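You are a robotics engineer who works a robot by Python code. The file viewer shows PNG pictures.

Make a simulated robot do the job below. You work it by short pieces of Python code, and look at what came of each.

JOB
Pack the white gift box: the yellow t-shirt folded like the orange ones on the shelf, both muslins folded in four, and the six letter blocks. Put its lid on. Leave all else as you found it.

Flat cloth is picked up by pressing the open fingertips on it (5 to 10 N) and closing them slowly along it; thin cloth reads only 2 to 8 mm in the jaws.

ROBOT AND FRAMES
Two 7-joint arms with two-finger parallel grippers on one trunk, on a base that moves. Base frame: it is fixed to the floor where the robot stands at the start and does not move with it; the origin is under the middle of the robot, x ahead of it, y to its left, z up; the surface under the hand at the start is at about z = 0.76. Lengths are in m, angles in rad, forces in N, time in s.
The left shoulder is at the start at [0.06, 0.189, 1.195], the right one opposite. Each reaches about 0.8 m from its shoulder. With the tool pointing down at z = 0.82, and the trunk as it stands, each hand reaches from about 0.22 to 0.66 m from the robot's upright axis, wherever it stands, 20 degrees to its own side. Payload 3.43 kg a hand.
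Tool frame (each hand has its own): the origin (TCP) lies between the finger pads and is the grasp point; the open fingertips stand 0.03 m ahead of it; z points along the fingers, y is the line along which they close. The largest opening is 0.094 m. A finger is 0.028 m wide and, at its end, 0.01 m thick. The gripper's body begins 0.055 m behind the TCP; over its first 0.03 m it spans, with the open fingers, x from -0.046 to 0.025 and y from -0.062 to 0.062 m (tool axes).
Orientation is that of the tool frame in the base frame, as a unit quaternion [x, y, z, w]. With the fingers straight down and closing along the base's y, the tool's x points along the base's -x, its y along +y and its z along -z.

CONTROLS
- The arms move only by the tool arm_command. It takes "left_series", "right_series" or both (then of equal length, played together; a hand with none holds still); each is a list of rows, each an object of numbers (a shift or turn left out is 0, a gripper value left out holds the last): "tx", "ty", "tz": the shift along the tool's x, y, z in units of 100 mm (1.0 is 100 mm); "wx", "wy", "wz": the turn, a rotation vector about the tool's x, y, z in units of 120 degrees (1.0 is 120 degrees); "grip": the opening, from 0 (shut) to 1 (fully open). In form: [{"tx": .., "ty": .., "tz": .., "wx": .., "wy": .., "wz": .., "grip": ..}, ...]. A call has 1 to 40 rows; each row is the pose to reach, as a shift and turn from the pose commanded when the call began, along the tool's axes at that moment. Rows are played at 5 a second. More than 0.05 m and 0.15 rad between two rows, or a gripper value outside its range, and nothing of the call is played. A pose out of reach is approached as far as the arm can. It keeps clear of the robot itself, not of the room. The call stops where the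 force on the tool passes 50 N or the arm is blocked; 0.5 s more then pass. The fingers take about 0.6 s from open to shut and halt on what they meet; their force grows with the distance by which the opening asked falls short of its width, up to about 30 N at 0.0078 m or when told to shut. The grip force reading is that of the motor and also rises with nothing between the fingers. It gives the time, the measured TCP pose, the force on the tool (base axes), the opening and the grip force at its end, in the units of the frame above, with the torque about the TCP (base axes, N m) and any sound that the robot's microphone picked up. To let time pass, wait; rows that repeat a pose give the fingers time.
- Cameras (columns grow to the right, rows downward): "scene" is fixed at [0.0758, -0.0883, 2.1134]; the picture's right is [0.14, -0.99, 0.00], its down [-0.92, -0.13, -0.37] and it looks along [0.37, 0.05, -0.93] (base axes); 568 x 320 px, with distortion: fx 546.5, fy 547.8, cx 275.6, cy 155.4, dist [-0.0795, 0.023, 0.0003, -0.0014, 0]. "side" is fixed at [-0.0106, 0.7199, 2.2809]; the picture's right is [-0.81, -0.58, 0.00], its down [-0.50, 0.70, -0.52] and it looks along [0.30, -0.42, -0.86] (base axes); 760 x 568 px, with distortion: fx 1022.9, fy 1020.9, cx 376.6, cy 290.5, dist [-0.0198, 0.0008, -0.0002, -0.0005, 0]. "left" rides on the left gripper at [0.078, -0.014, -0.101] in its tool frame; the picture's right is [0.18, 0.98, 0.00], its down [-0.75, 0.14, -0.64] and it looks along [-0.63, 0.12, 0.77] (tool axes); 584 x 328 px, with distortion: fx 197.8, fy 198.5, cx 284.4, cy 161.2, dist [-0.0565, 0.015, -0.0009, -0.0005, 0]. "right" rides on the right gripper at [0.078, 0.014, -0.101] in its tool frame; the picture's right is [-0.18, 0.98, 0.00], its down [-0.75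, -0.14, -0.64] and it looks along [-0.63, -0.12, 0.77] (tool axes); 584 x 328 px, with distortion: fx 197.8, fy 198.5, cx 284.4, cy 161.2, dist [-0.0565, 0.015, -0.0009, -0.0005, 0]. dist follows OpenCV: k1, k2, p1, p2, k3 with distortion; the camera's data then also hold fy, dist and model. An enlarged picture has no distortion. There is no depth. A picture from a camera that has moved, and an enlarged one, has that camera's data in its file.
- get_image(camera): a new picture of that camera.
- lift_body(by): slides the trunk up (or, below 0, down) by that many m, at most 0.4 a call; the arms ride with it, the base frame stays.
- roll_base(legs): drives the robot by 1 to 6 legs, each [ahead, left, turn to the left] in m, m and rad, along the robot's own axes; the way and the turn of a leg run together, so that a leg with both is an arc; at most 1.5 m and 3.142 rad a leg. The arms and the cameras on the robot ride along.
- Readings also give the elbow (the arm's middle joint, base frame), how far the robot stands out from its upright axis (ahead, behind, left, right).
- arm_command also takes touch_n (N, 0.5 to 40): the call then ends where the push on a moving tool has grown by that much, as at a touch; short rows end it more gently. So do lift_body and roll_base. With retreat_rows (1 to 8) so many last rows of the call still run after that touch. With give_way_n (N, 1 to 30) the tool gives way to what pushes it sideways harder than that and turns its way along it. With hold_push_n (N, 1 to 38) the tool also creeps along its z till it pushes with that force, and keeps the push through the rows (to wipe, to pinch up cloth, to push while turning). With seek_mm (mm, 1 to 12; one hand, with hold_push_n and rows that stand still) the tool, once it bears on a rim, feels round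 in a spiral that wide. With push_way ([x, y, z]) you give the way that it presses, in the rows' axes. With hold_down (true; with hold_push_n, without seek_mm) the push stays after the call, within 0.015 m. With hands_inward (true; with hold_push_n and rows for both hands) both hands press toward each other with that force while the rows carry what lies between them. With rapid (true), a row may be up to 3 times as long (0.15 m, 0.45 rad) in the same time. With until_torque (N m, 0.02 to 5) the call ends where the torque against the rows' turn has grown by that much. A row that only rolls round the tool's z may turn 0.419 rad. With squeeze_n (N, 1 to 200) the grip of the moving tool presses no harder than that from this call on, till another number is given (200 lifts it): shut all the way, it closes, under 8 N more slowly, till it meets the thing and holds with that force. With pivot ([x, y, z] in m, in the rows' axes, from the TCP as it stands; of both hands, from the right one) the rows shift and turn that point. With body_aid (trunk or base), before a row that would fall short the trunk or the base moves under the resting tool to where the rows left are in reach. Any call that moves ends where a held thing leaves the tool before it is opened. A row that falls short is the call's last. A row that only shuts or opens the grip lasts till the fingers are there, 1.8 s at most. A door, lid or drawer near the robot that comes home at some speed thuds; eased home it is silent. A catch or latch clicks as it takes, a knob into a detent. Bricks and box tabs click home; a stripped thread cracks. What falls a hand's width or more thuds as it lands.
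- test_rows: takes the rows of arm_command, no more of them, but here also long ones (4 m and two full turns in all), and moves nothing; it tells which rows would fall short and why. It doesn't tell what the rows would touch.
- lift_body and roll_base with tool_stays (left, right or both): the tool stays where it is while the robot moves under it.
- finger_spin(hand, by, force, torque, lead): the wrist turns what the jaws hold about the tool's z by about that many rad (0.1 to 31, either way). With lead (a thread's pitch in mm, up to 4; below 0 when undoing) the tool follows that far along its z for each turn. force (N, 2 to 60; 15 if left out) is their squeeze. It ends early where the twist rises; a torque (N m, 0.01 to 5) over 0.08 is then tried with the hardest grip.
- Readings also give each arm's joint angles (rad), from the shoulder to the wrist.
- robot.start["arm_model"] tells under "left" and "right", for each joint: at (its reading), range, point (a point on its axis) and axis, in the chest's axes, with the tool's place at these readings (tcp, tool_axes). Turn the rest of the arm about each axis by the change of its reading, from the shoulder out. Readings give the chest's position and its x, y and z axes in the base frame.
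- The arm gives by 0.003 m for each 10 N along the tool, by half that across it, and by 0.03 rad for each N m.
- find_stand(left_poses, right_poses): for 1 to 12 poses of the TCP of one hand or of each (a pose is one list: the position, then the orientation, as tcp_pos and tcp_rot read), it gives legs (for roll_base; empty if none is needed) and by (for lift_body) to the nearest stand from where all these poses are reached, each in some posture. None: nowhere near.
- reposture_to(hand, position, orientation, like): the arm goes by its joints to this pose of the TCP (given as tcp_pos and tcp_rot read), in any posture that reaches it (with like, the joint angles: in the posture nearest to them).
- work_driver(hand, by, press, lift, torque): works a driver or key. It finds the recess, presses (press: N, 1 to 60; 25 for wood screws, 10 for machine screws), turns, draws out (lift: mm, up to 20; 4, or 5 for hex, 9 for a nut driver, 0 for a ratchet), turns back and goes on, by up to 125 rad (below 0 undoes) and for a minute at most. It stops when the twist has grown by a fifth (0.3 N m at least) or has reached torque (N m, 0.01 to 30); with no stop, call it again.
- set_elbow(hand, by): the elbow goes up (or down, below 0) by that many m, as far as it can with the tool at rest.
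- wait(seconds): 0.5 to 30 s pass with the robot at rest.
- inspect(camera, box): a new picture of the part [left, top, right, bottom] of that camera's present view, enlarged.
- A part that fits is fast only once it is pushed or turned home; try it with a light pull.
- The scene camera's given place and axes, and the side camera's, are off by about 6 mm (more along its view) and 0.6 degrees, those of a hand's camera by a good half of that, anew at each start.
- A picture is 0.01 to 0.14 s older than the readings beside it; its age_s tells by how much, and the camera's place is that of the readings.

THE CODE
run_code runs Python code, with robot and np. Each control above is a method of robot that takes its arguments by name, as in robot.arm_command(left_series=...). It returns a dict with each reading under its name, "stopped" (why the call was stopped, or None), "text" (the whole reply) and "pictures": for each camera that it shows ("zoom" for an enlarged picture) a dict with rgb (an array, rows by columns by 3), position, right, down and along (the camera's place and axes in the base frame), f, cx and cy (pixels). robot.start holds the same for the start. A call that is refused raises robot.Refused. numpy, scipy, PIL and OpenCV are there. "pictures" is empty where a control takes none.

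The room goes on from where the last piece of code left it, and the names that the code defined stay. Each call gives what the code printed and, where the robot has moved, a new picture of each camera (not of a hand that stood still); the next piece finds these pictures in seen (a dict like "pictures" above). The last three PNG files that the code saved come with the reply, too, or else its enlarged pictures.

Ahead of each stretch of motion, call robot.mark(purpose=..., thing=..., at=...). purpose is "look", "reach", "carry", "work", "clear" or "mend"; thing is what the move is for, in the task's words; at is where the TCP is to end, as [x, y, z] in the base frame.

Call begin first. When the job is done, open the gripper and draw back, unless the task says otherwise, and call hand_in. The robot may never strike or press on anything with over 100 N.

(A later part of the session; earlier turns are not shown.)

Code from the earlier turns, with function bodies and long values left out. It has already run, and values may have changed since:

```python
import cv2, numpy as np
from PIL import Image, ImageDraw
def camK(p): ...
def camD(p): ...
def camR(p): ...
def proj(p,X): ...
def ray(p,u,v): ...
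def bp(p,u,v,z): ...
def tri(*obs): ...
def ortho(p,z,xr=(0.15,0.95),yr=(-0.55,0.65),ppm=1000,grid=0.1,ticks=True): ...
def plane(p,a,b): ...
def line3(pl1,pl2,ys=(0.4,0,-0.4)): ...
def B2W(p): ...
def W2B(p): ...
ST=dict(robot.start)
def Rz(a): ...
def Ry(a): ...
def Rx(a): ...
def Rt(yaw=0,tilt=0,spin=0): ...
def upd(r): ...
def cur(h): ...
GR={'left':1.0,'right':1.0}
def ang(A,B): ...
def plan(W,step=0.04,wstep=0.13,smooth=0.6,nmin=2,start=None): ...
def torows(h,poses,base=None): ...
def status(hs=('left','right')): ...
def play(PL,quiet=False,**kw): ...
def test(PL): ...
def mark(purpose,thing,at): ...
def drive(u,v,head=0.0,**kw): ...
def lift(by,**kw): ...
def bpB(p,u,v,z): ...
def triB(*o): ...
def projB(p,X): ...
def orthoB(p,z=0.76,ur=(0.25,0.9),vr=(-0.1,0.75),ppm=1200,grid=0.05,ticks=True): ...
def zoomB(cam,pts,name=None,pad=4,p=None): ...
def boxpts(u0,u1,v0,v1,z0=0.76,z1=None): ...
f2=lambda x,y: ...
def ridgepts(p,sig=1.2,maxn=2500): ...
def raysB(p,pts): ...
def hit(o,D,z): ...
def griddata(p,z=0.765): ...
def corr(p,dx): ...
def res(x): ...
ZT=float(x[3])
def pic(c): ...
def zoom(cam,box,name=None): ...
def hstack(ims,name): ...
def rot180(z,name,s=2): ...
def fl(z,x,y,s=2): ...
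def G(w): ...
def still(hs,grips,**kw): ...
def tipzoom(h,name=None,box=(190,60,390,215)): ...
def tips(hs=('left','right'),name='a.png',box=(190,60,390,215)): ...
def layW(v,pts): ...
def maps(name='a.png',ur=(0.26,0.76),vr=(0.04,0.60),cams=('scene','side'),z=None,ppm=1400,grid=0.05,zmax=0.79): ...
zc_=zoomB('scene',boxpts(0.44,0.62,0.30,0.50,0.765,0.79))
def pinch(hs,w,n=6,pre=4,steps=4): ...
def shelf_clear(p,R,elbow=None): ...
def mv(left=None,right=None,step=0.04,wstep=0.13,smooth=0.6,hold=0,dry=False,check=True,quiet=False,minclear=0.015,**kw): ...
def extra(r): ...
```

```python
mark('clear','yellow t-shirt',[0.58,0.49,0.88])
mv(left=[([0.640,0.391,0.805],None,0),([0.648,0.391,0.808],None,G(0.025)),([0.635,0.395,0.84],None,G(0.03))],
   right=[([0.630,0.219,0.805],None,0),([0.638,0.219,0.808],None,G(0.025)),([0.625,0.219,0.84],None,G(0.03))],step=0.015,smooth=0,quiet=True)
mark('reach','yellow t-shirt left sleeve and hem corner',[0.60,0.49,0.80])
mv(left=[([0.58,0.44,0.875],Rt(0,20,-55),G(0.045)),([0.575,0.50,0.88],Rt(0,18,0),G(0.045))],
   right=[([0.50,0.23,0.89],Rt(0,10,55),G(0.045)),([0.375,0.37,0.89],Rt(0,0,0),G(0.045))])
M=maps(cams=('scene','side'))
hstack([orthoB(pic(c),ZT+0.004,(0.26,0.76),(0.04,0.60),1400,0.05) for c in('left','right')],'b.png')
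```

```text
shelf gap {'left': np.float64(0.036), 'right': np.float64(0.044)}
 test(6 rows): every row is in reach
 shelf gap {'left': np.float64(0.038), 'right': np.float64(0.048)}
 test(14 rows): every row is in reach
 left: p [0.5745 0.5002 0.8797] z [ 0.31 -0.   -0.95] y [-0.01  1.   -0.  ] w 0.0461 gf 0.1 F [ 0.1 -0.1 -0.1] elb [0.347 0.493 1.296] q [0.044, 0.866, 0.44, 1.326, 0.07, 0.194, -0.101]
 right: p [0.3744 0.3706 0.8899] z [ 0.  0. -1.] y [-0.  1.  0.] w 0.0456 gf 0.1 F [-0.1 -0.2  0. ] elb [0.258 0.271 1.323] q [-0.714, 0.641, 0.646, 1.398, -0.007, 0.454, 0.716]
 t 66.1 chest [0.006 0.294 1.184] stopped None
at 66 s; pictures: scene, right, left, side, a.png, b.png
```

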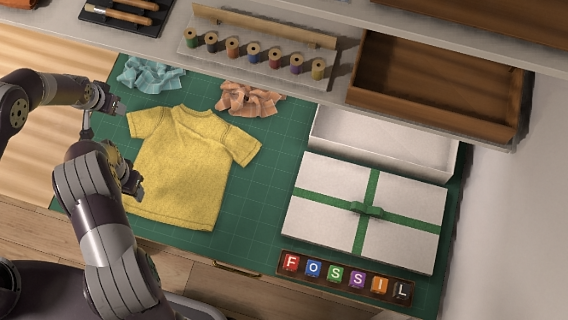

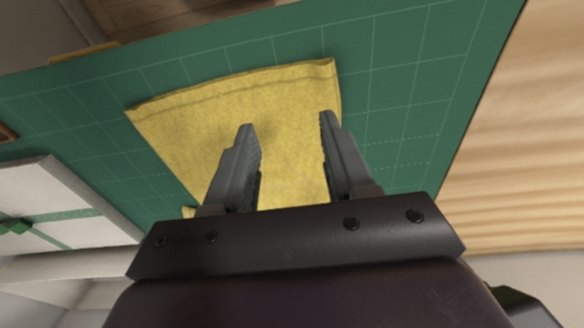

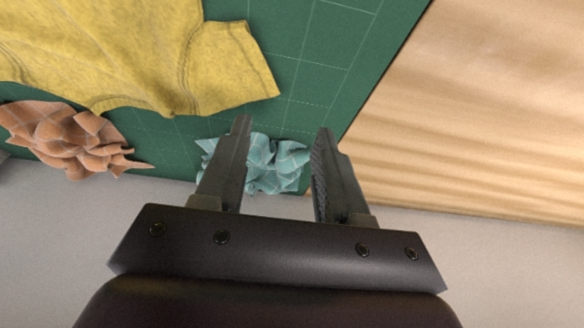

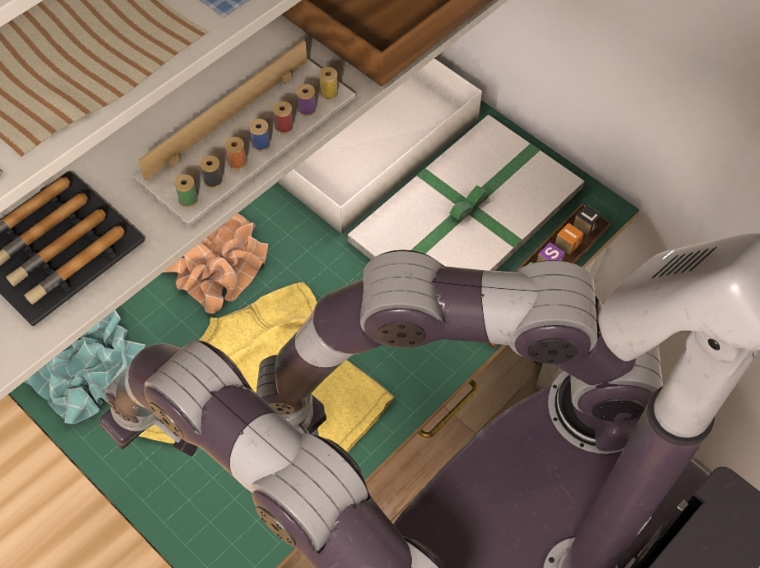

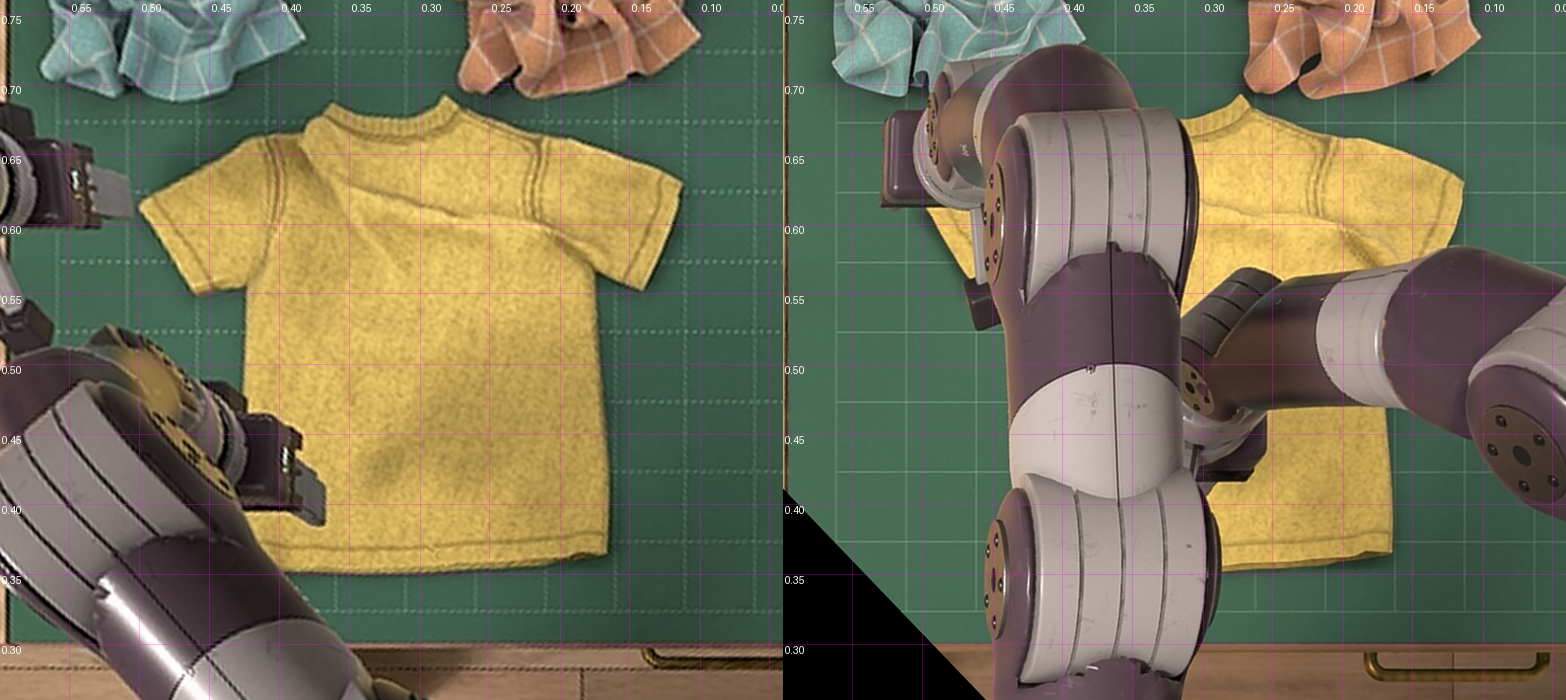

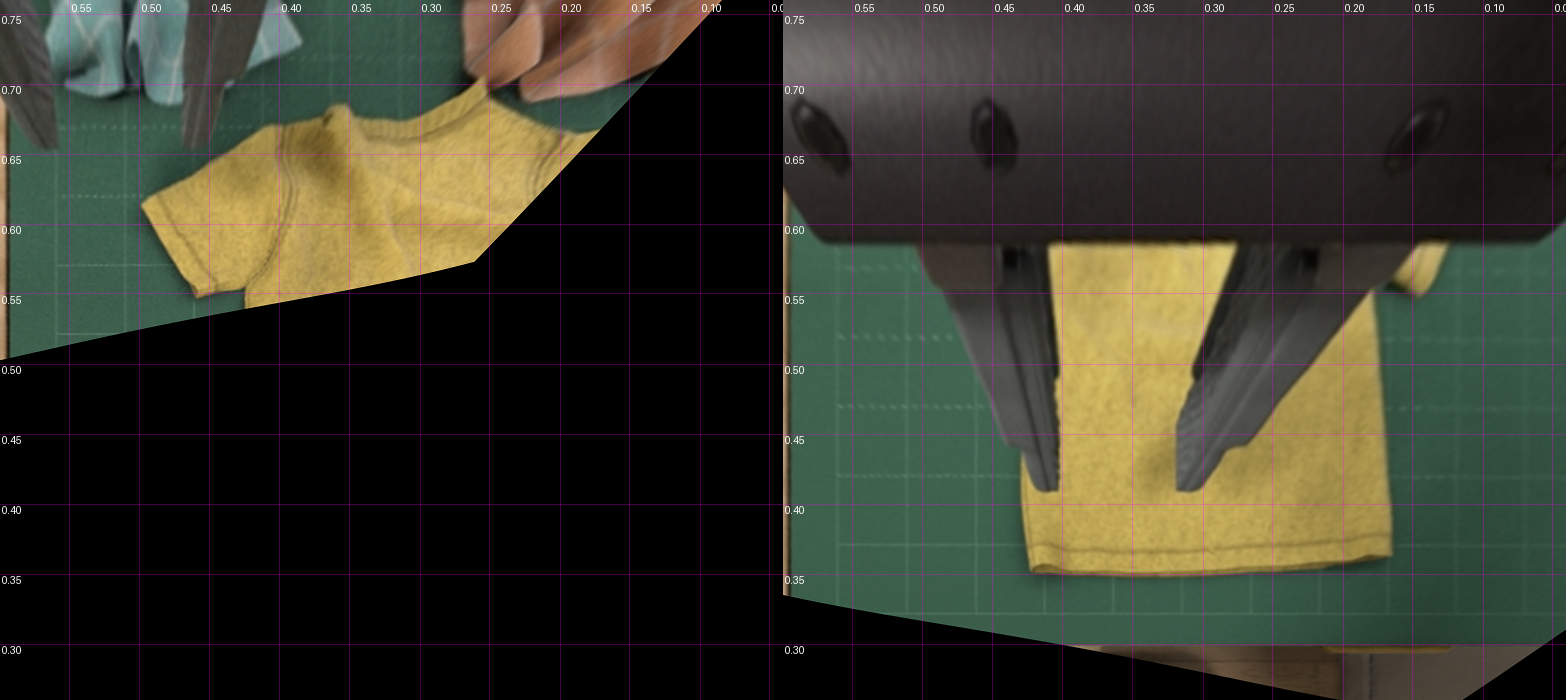

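```python
def T(tip,R,g=None): return (np.array(tip,float)-0.03*R[:,2],R,g)
def tip(h):
    p,R=cur(h);return p+0.03*R[:,2]
def pinch2(spec,n=6,pre=4,steps=7,post=3):
    "spec: hand -> (opening, world direction toward the finger that is to stay still, or None)"
    ser={}
    for h,(w,d) in spec.items():
        p,R=cur(h);s=0 if d is None else np.sign(R[:,1]@np.array(d,float))
        rows=[{'grip':G(w)}]*pre
        for k in range(1,steps+1):
            f=k/steps;rows.append({'ty':float(s*f*(w-0.003)/2*10),'grip':G(w*(1-f))})
        rows+=[dict(rows[-1])]*post
        ser[h+'_series']=rows;GR[h]=0
    r=upd(robot.arm_command(**ser,hold_push_n=n));extra(r);status(tuple(spec));return r
RF=Rt(0,14,0);RN=Rt(0,0,0)
mv(left=[T([0.607,0.490,0.80],RF,G(0.036)),T([0.607,0.490,0.772],RF)],
   right=[T([0.383,0.420,0.80],RN,G(0.033)),T([0.383,0.421,0.769],RN)],step=0.025,quiet=True)
pinch2({'left':(0.036,[0,-1,0]),'right':(0.033,[0,-1,0])})
tips()
```

```text
shelf gap {'left': np.float64(0.051), 'right': np.float64(0.199)}
 test(6 rows): every row is in reach
 extra: {'left_mean force': [0.12, 2.4, 5.66], 'right_mean force': [-0.67, 2.81, 5.63]}
 left: p [0.6027 0.4746 0.7959] z [ 0.24 -0.01 -0.97] y [ 0.  1. -0.] w 0.0029 gf 30.0 F [0.5 2.5 5.5] elb [0.373 0.477 1.202] q [-0.01, 1.241, 0.323, 0.993, 0.002, 0.337, 0.012]
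 right: p [0.3839 0.4087 0.7924] z [-0.  0. -1.] y [0. 1. 0.] w 0.0031 gf 3.2 F [-1.1  2.8  5.9] elb [0.275 0.305 1.228] q [-0.763, 1.025, 0.578, 1.094, 0.005, 0.443, 0.757]
 t 70.8 chest [0.005 0.294 1.184] stopped None
at 71 s; pictures: scene, right, left, side, a.png
```

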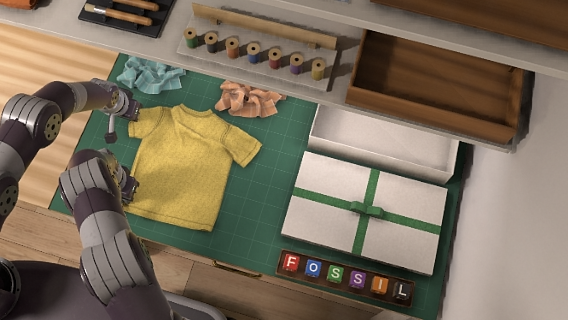

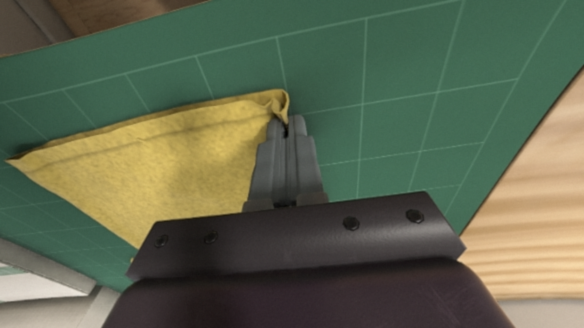

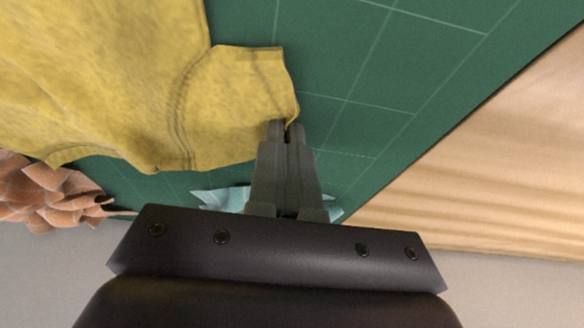

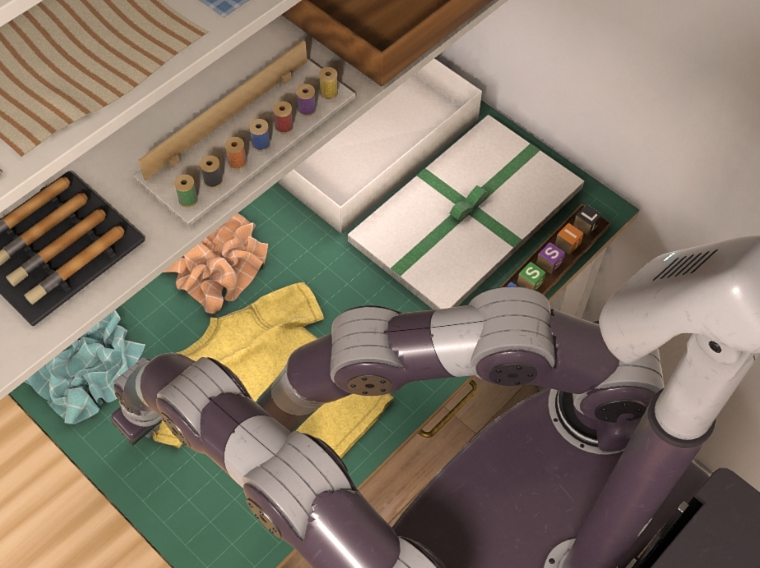

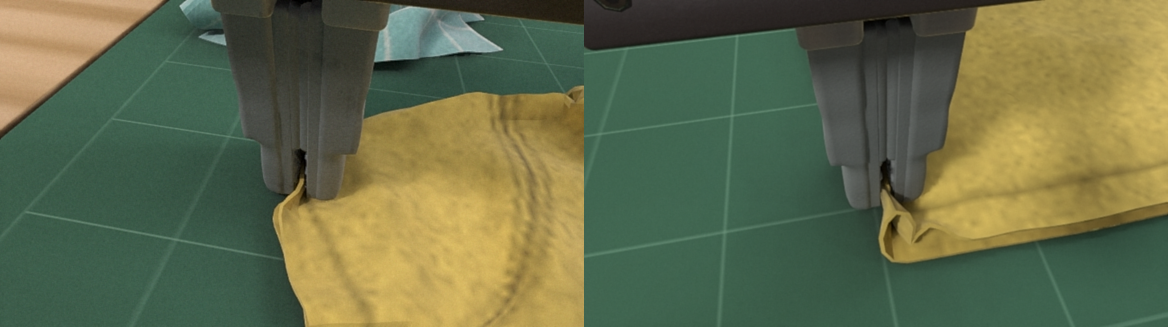

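```python
def Rlean(a,t=0): return Rx(a)@Rt(0,t,0)   # a>0: fingers point toward +v
print(Rlean(40)[:,2])
WL=[T([0.610,0.472,0.772],RF,0),T([0.611,0.445,0.815],Rlean(3,15),0),T([0.613,0.385,0.84],Rlean(8,17),0),T([0.615,0.325,0.822],Rlean(12,16),0),T([0.617,0.294,0.792],Rlean(15,14),0)]
WR=[T([0.384,0.407,0.769],RN,0),T([0.384,0.397,0.790],Rlean(10),0),T([0.385,0.375,0.802],Rlean(22),0),T([0.386,0.353,0.798],Rlean(33),0),T([0.386,0.341,0.785],Rlean(38),0)]
if mv(left=WL,right=WR,step=0.015,wstep=0.08,dry=True):
    mark('work','yellow t-shirt left side',WL[-1][0])
    still(('right',),[0],hold_push_n=3)
    mv(left=WL,right=WR,step=0.015,wstep=0.08)
    M=maps();tips(name='b.png',box=(100,0,470,230))
```

```text
[ 0.          0.64278761 -0.76604444]
 shelf gap {'left': np.float64(0.037), 'right': np.float64(0.201)}
 test(17 rows): every row is in reach
 right: p [0.3838 0.4087 0.7926] z [-0.  0. -1.] y [0. 1. 0.] w 0.0031 gf 3.4 F [-0.3  2.   3.4] elb [0.275 0.305 1.228] q [-0.763, 1.023, 0.578, 1.094, 0.005, 0.443, 0.757]
 t 71.2 chest [0.005 0.294 1.184] stopped None
 shelf gap {'left': np.float64(0.037), 'right': np.float64(0.201)}
 test(17 rows): every row is in reach
 left: p [0.6091 0.2843 0.8168] z [ 0.25  0.25 -0.94] y [0.   0.97 0.26] w 0.0026 gf 29.7 F [-0.   0.1  0.3] elb [0.347 0.34  1.149] q [-0.463, 1.552, 0.045, 0.634, -0.461, 0.85, 0.728]
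 right: p [0.3857 0.3194 0.8072] z [ 0.    0.61 -0.79] y [-0.    0.79  0.61] w 0.0029 gf 3.1 F [-0.5  0.4 -0.2] elb [0.262 0.16  1.212] q [-0.278, 0.564, 1.511, 0.714, 1.377, 0.646, -0.99]
 t 75.5 chest [0.006 0.293 1.185] stopped None
at 76 s; pictures: scene, right, left, side, a.png, b.png
```

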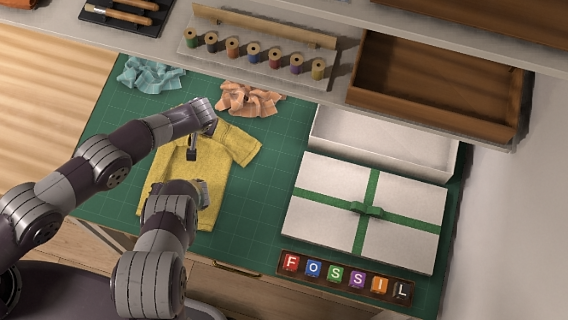

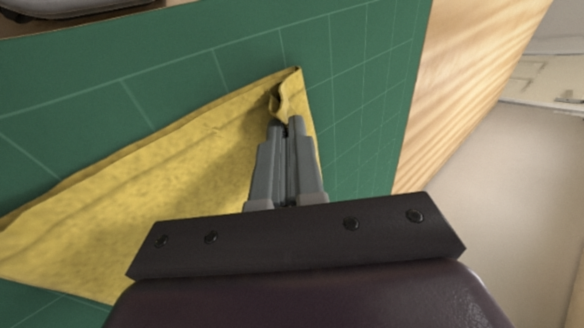

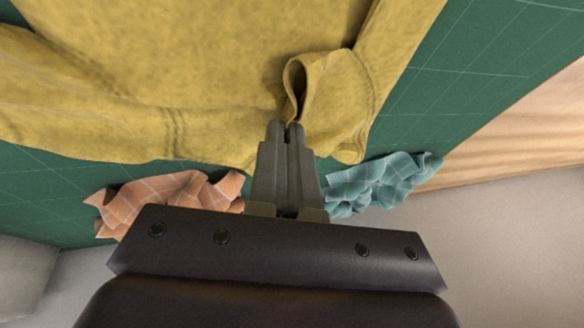

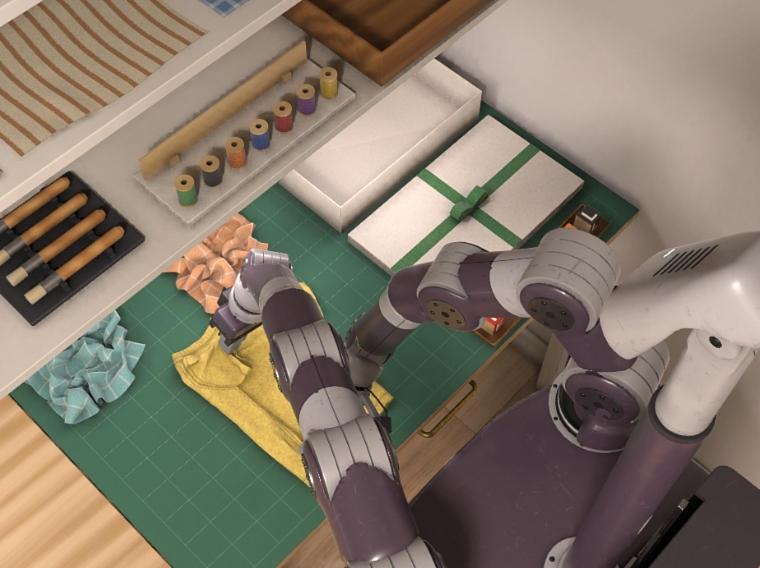

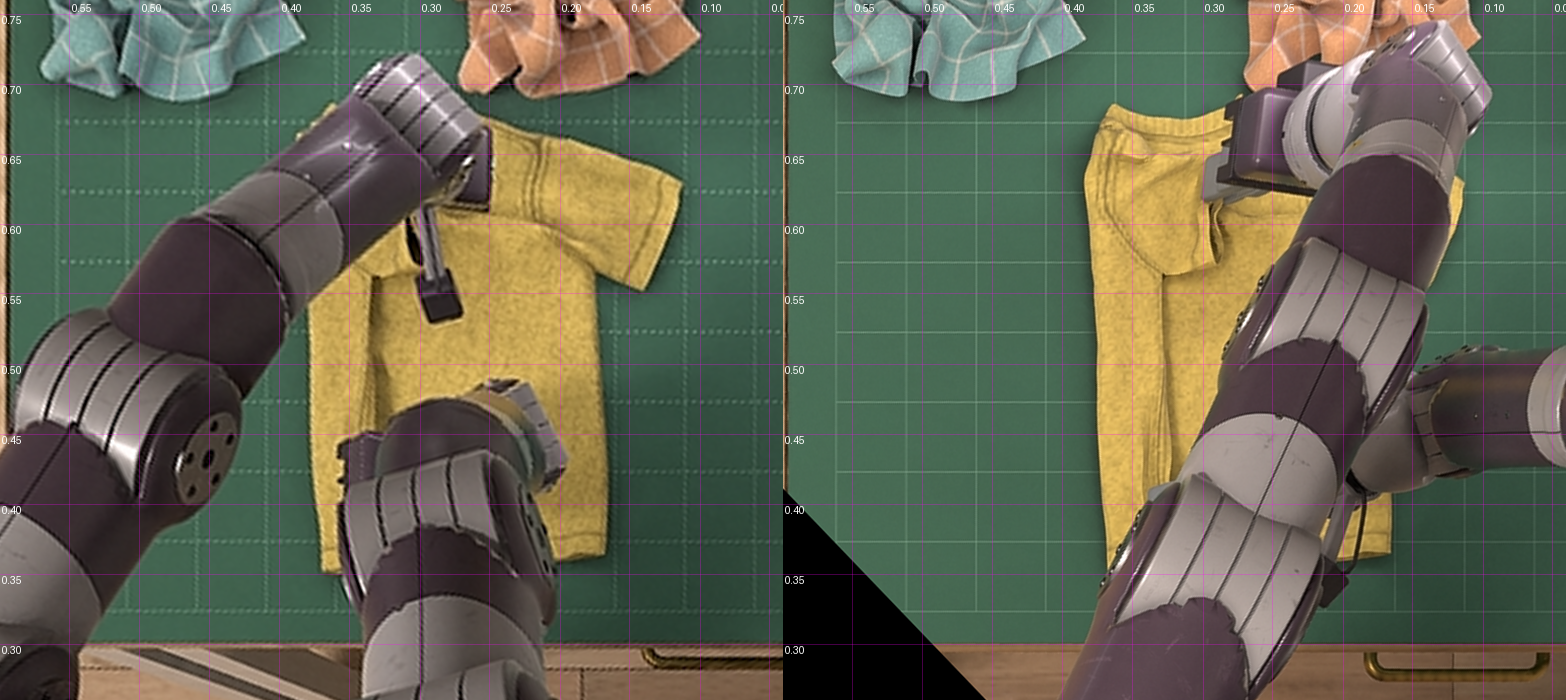

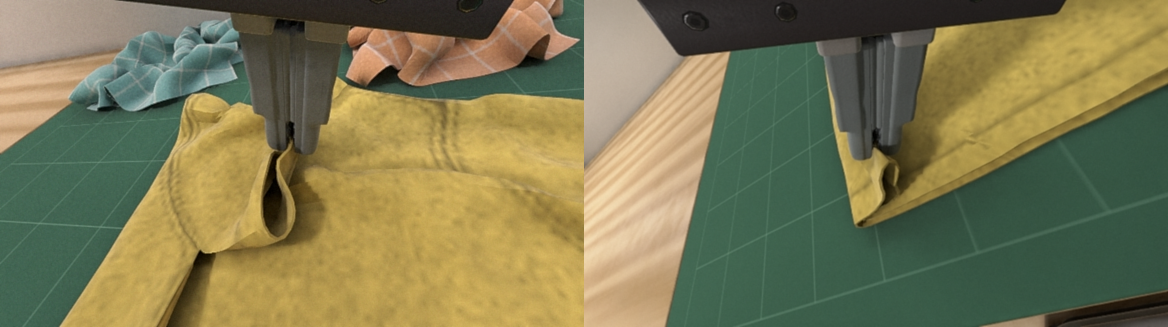

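```python
WL=[T([0.617,0.279,0.788],Rlean(15,14),0),T([0.617,0.273,0.790],Rlean(15,14),G(0.025)),T([0.612,0.250,0.825],Rlean(12,15),G(0.03))]
WR=[T([0.386,0.331,0.781],Rlean(38),0),T([0.386,0.327,0.786],Rlean(38),G(0.02)),T([0.386,0.298,0.815],Rlean(34),G(0.03))]
mv(left=WL,right=WR,step=0.012,smooth=0,quiet=True)
M=maps();tips(name='b.png',box=(100,0,470,230))
```

```text
shelf gap {'left': np.float64(0.037), 'right': np.float64(0.203)}
 test(7 rows): every row is in reach
at 78 s; pictures: scene, right, left, side, a.png, b.png
```

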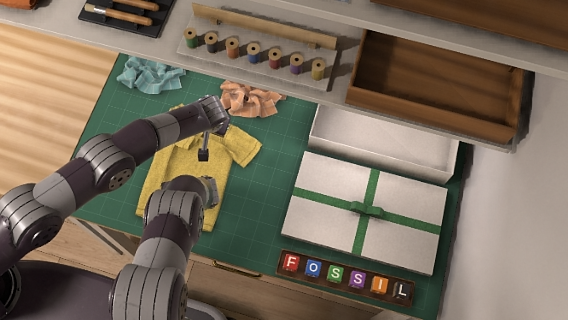

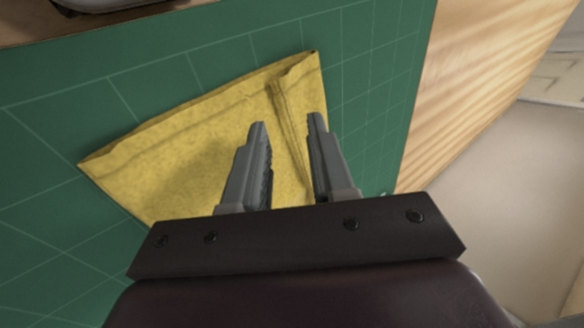

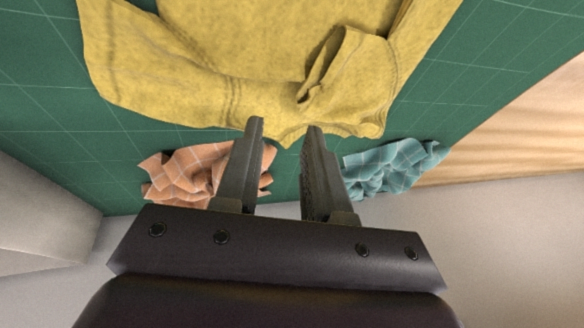

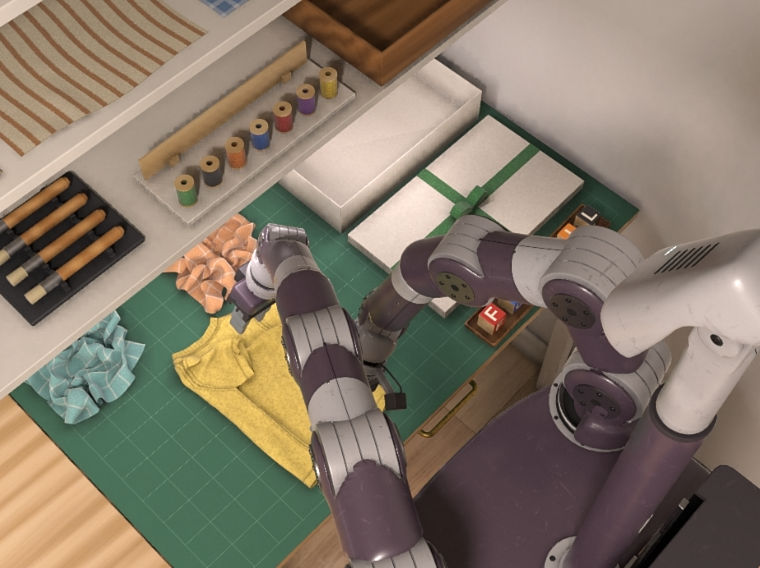

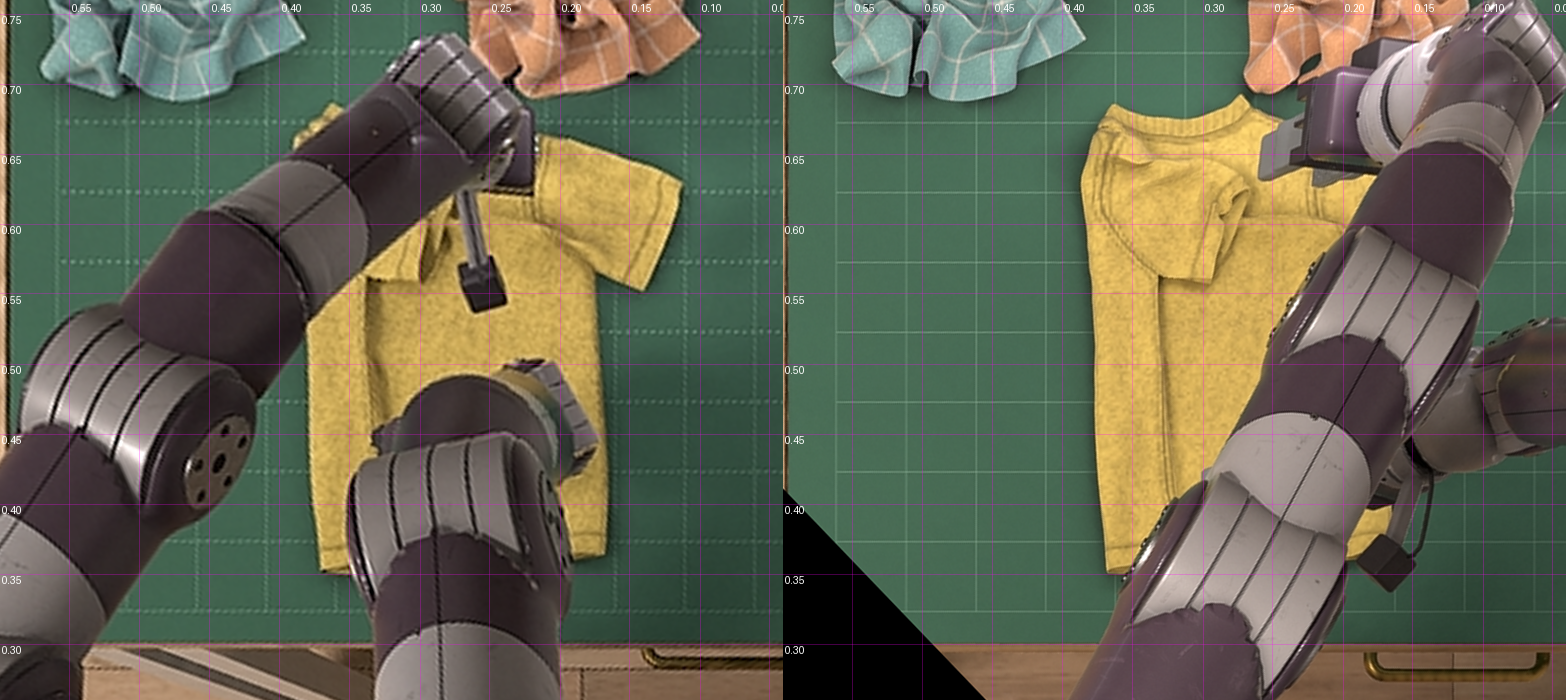

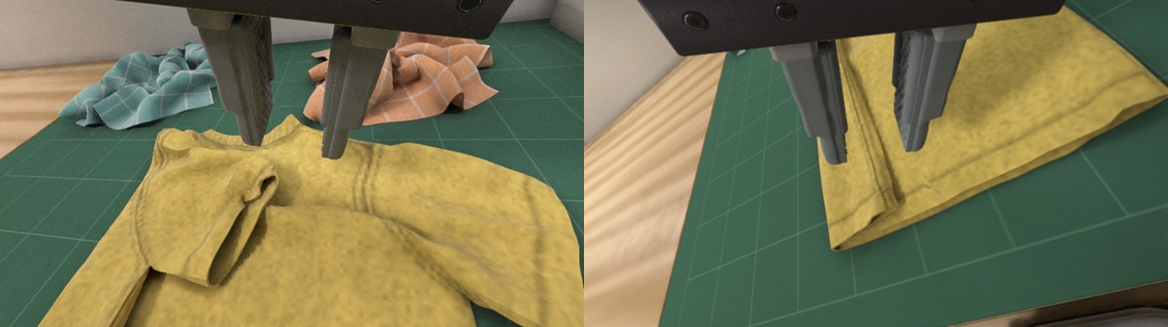

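```python
mark('reach','yellow t-shirt right sleeve and hem corner',[0.615,0.121,0.80])
RF=Rt(0,15,0)
WL=[T([0.58,0.33,0.86],Rt(0,12,0),G(0.033)),T([0.44,0.29,0.86],Rt(0,4,0)),T([0.393,0.172,0.81],RN),T([0.393,0.170,0.769],RN)]
WR=[T([0.41,0.14,0.85],Rlean(12,3),G(0.036)),T([0.55,0.105,0.85],RF),T([0.619,0.121,0.81],RF),T([0.619,0.121,0.772],RF)]
mv(left=WL,right=WR,step=0.035,smooth=0.4)
tips(box=(150,20,420,215))
```

```text
shelf gap {'left': np.float64(0.036), 'right': np.float64(0.042)}
 test(15 rows): every row is in reach
 left: p [0.393  0.1704 0.7978] z [ 0.01  0.   -1.  ] y [0. 1. 0.] w 0.0331 gf 0.0 F [0.2 0.2 0.1] elb [0.28  0.276 1.231] q [-0.757, 1.07, 0.485, 1.126, -0.012, 0.452, 0.771]
 right: p [0.6115 0.1206 0.8   ] z [ 0.25  0.   -0.97] y [-0.  1.  0.] w 0.0348 gf 0.1 F [-0.2  0.2  0.2] elb [0.36  0.114 1.188] q [-0.038, 1.173, 0.569, 0.714, -0.019, 0.426, 0.051]
 t 82.4 chest [0.006 0.292 1.187] stopped None
at 82 s; pictures: scene, right, left, side, a.png
```

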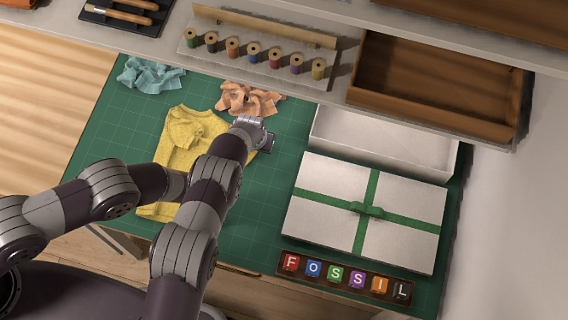

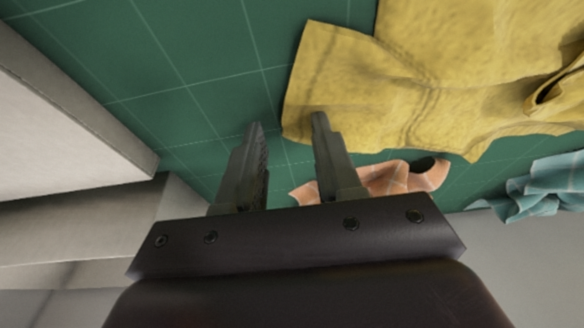

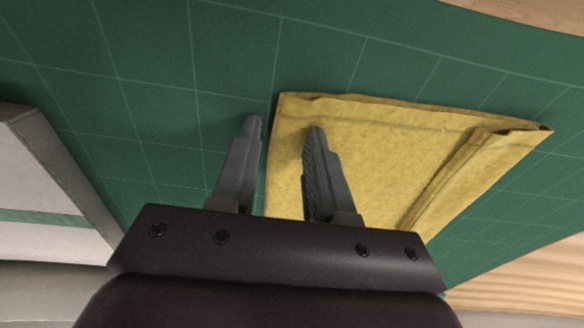

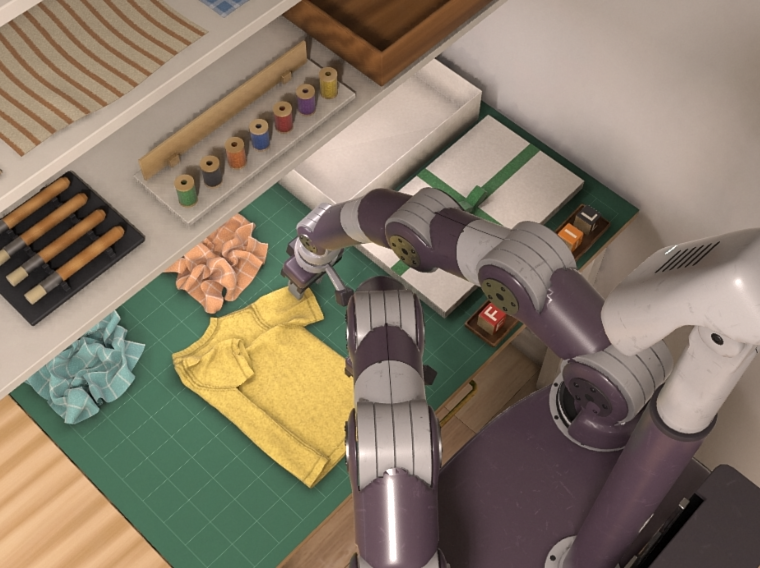

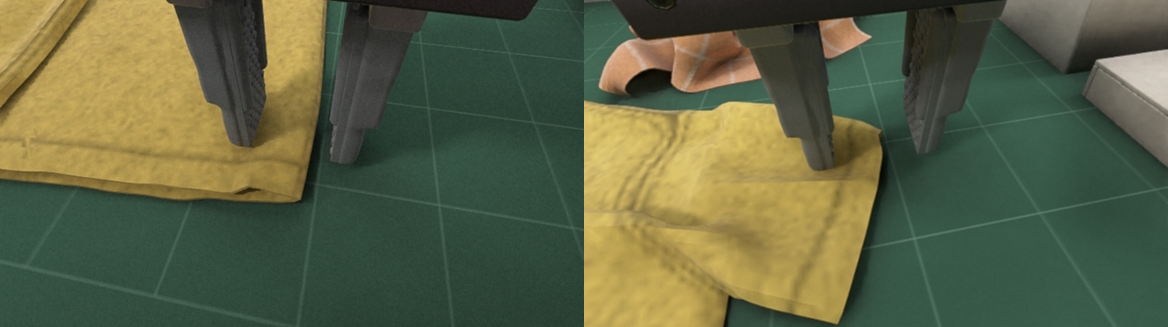

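```python
pinch2({'right':(0.036,[0,1,0]),'left':(0.033,[0,1,0])})
assert ST['left_gripper_width']>0.0012 and ST['right_gripper_width']>0.0012
WR=[T([0.620,0.139,0.772],RF,0),T([0.619,0.168,0.818],Rlean(-3,17),0),T([0.617,0.235,0.848],Rlean(-8,19),0),T([0.614,0.305,0.835],Rlean(-12,17),0),T([0.612,0.347,0.805],Rlean(-15,15),0)]
WL=[T([0.393,0.187,0.769],RN,0),T([0.393,0.198,0.791],Rlean(-10),0),T([0.392,0.225,0.805],Rlean(-22),0),T([0.391,0.255,0.799],Rlean(-33),0),T([0.390,0.272,0.783],Rlean(-38),0)]
mark('work','yellow t-shirt right side',WR[-1][0])
mv(left=WL,right=WR,step=0.015,wstep=0.08)
M=maps();tips(name='b.png',box=(100,0,470,230))
```

```text
extra: {'left_mean force': [-0.65, -2.73, 5.65], 'right_mean force': [-0.6, -2.46, 5.64]}
 right: p [0.6146 0.1366 0.7953] z [ 0.26  0.   -0.97] y [-0.  1.  0.] w 0.0024 gf 30.3 F [-0.2 -2.4  5.5] elb [0.36  0.123 1.179] q [-0.072, 1.213, 0.545, 0.686, -0.037, 0.435, 0.096]
 left: p [0.3936 0.184  0.7933] z [ 0.01 -0.   -1.  ] y [ 0.  1. -0.] w 0.0043 gf 3.1 F [-0.4 -3.2  6.1] elb [0.284 0.282 1.232] q [-0.731, 1.058, 0.51, 1.152, -0.007, 0.412, 0.74]
 t 85.3 chest [0.005 0.291 1.187] stopped None
 shelf gap {'left': np.float64(0.193), 'right': np.float64(0.038)}
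 test(19 rows): right hand would fall short: row 19 (row 19: joint 6 at its end (1 is at the shoulder); short by 0.009 m and 0.017 rad; no clear posture reaches the last pose from here; it does with the base 0.071 m ahead and 0.071 to the left and the trunk moved by -0.15; with body_aid the robot looks for a place from which the rows are in reach)
Traceback (most recent call last):
  File "code39", line 7, in <module>
    mv(left=WL,right=WR,step=0.015,wstep=0.08)
    ~~^^^^^^^^^^^^^^^^^^^^^^^^^^^^^^^^^^^^^^^^
  File "code32", line 23, in mv
    if check and not test(PL): raise RuntimeError('not in reach')
                               ^^^^^^^^^^^^^^^^^^^^^^^^^^^^^^^^^^
RuntimeError: not in reach
at 85 s; pictures: scene, right, left, side
```

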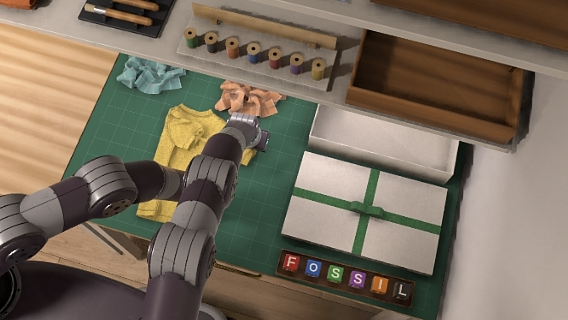

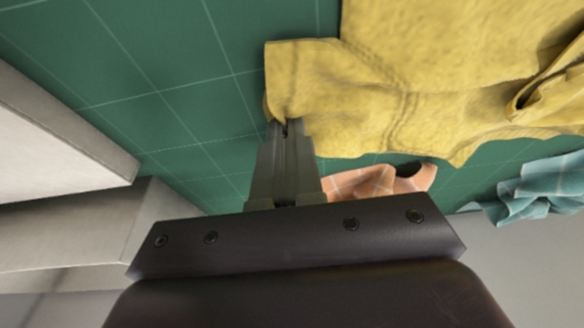

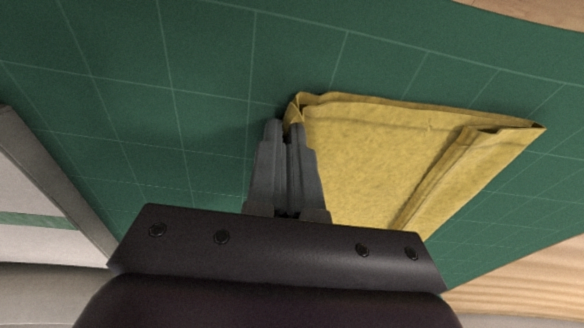

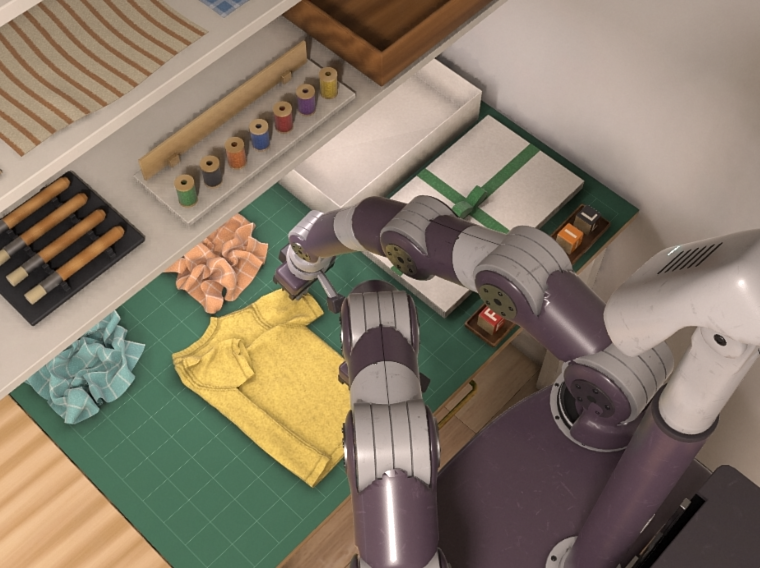

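```python
WR=[T([0.620,0.139,0.772],RF,0),T([0.619,0.168,0.818],Rlean(-2,17),0),T([0.617,0.235,0.848],Rlean(-4,20),0),T([0.614,0.305,0.835],Rlean(-6,21),0),T([0.612,0.347,0.805],Rlean(-7,21),0)]
mark('work','yellow t-shirt right side',WR[-1][0])
mv(left=WL,right=WR,step=0.015,wstep=0.08)
M=maps();tips(name='b.png',box=(100,0,470,230))
```

```text
shelf gap {'left': np.float64(0.193), 'right': np.float64(0.04)}
 test(19 rows): every row is in reach
 left: p [0.389  0.2921 0.805 ] z [-0.   -0.61 -0.79] y [-0.01  0.79 -0.61] w 0.0024 gf 29.9 F [0.5 0.4 0.2] elb [0.271 0.44  1.214] q [-0.192, 0.586, 1.482, 0.75, 1.342, 0.665, -1.031]
 right: p [0.6007 0.3511 0.8286] z [ 0.35 -0.11 -0.93] y [-0.    0.99 -0.12] w 0.0024 gf 29.6 F [-0.6  0.  -0.1] elb [0.324 0.256 1.163] q [-0.532, 1.325, 0.433, 0.489, -0.457, 0.684, 0.831]
 t 90.2 chest [0.006 0.293 1.187] stopped None
at 90 s; pictures: scene, right, left, side, a.png, b.png
```

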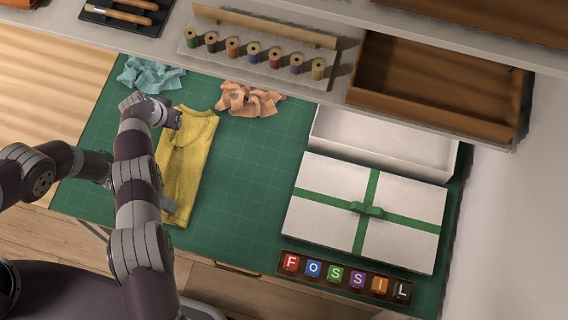

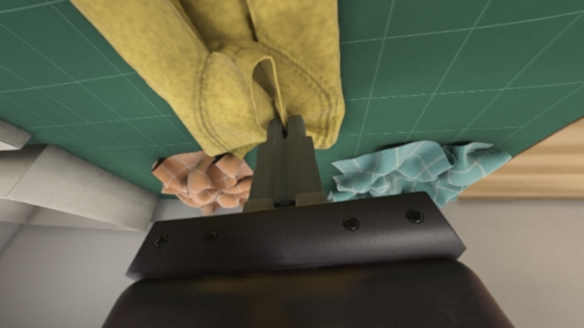

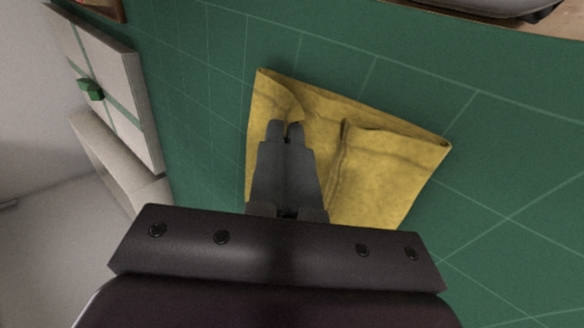

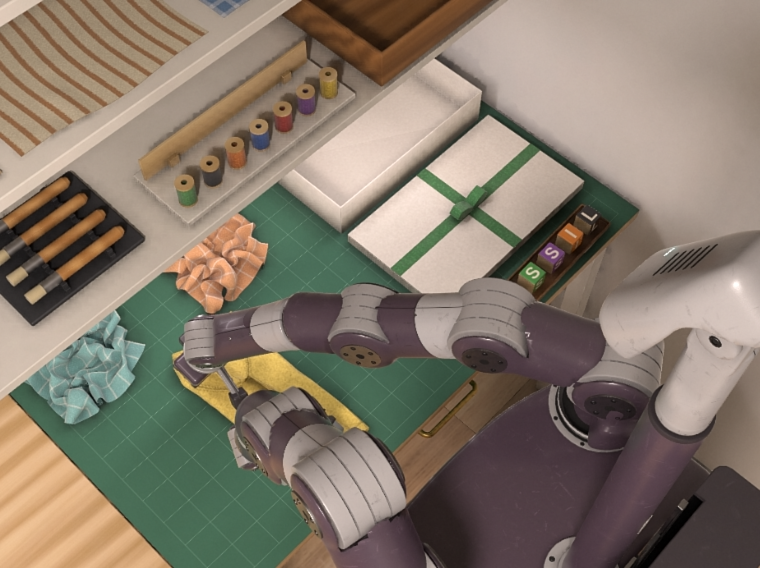

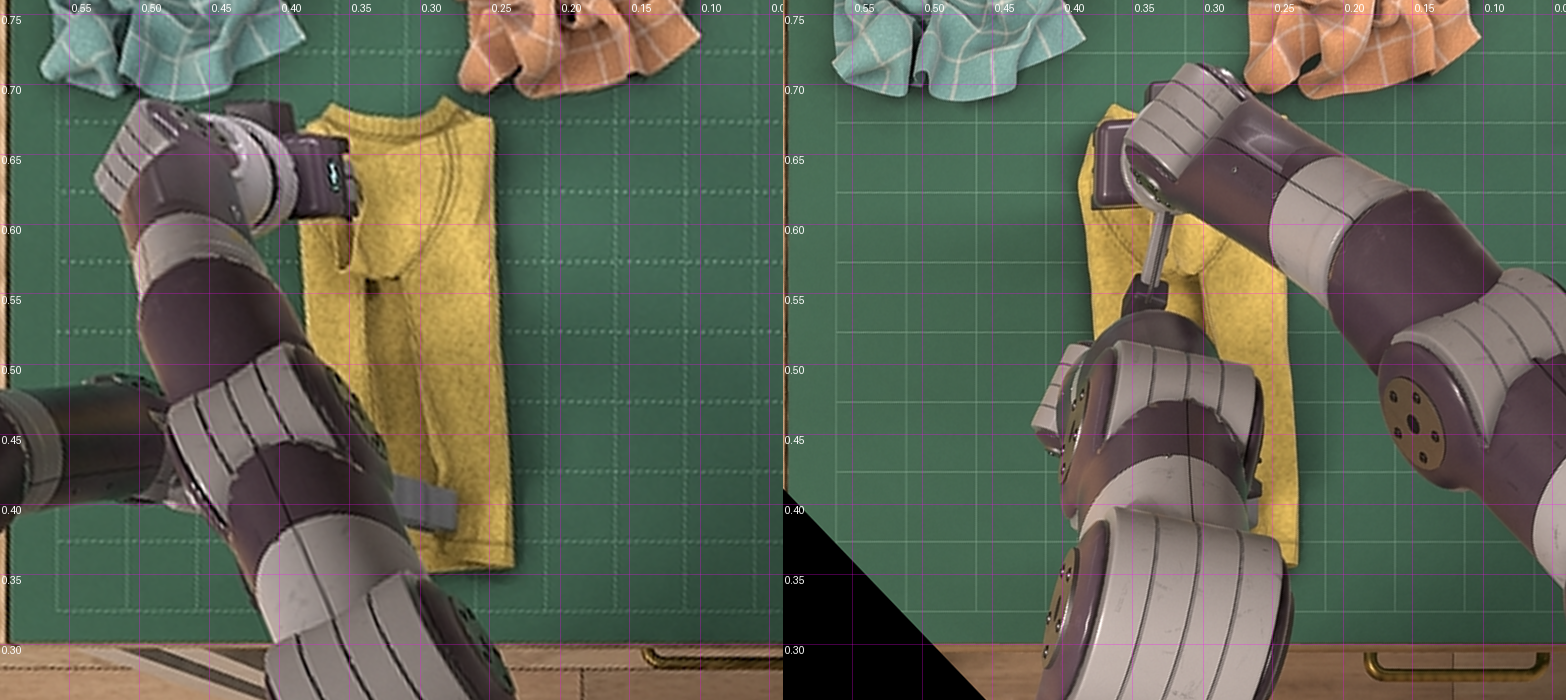

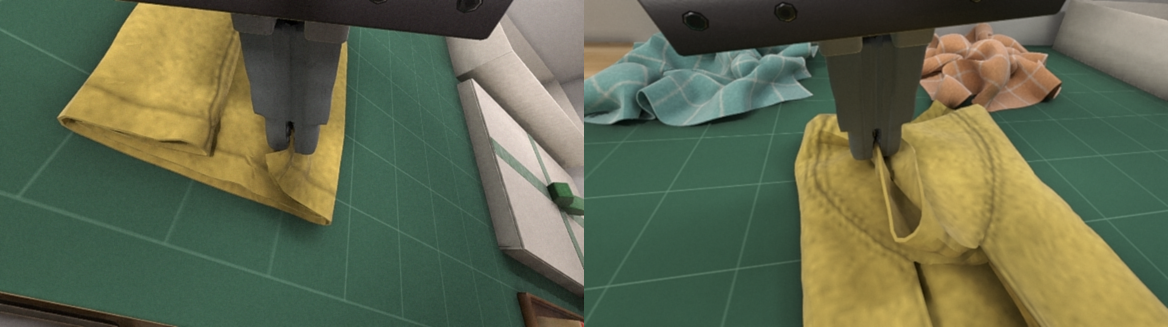

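```python
WR=[T([0.612,0.341,0.797],Rlean(-7,21),0),T([0.612,0.347,0.799],Rlean(-7,21),G(0.025)),T([0.60,0.358,0.835],Rlean(-5,22),G(0.03))]
WL=[T([0.390,0.267,0.780],Rlean(-38),0),T([0.390,0.272,0.786],Rlean(-38),G(0.02)),T([0.39,0.305,0.82],Rlean(-33),G(0.03))]
mark('clear','yellow t-shirt',[0.5,0.22,0.9])
mv(left=WL,right=WR,step=0.012,smooth=0,quiet=True)
WR=[T([0.56,0.26,0.87],Rt(0,15,35),G(0.036)),T([0.53,0.20,0.87],Rt(45,12,45),G(0.036))]
WL=[T([0.42,0.40,0.87],Rt(-60,18,25),G(0.036)),T([0.53,0.43,0.87],Rt(-45,12,-45),G(0.036))]
mv(left=WL,right=WR)
M=maps();tips(name='b.png',box=(100,0,470,230))
```

```text
shelf gap {'left': np.float64(0.197), 'right': np.float64(0.07)}
 test(7 rows): every row is in reach
 shelf gap {'left': np.float64(0.076), 'right': np.float64(0.063)}
 test(15 rows): every row is in reach
 left: p [0.526  0.4337 0.899 ] z [ 0.15 -0.15 -0.98] y [0.99 0.01 0.15] w 0.0365 gf 0.0 F [0.3 0.3 0.3] elb [0.29  0.472 1.282] q [-0.037, 0.461, 1.194, 0.77, 0.262, 0.576, -1.74]
 right: p [0.5253 0.1953 0.9005] z [ 0.15  0.15 -0.98] y [-0.99  0.02 -0.14] w 0.0355 gf 0.1 F [-0.1  0.4 -0.2] elb [0.317 0.14  1.309] q [-0.143, 0.635, 0.763, 1.159, 0.309, 0.435, -1.696]
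 t 95.7 chest [0.006 0.293 1.187] stopped None
at 96 s; pictures: scene, right, left, side, a.png, b.png
```

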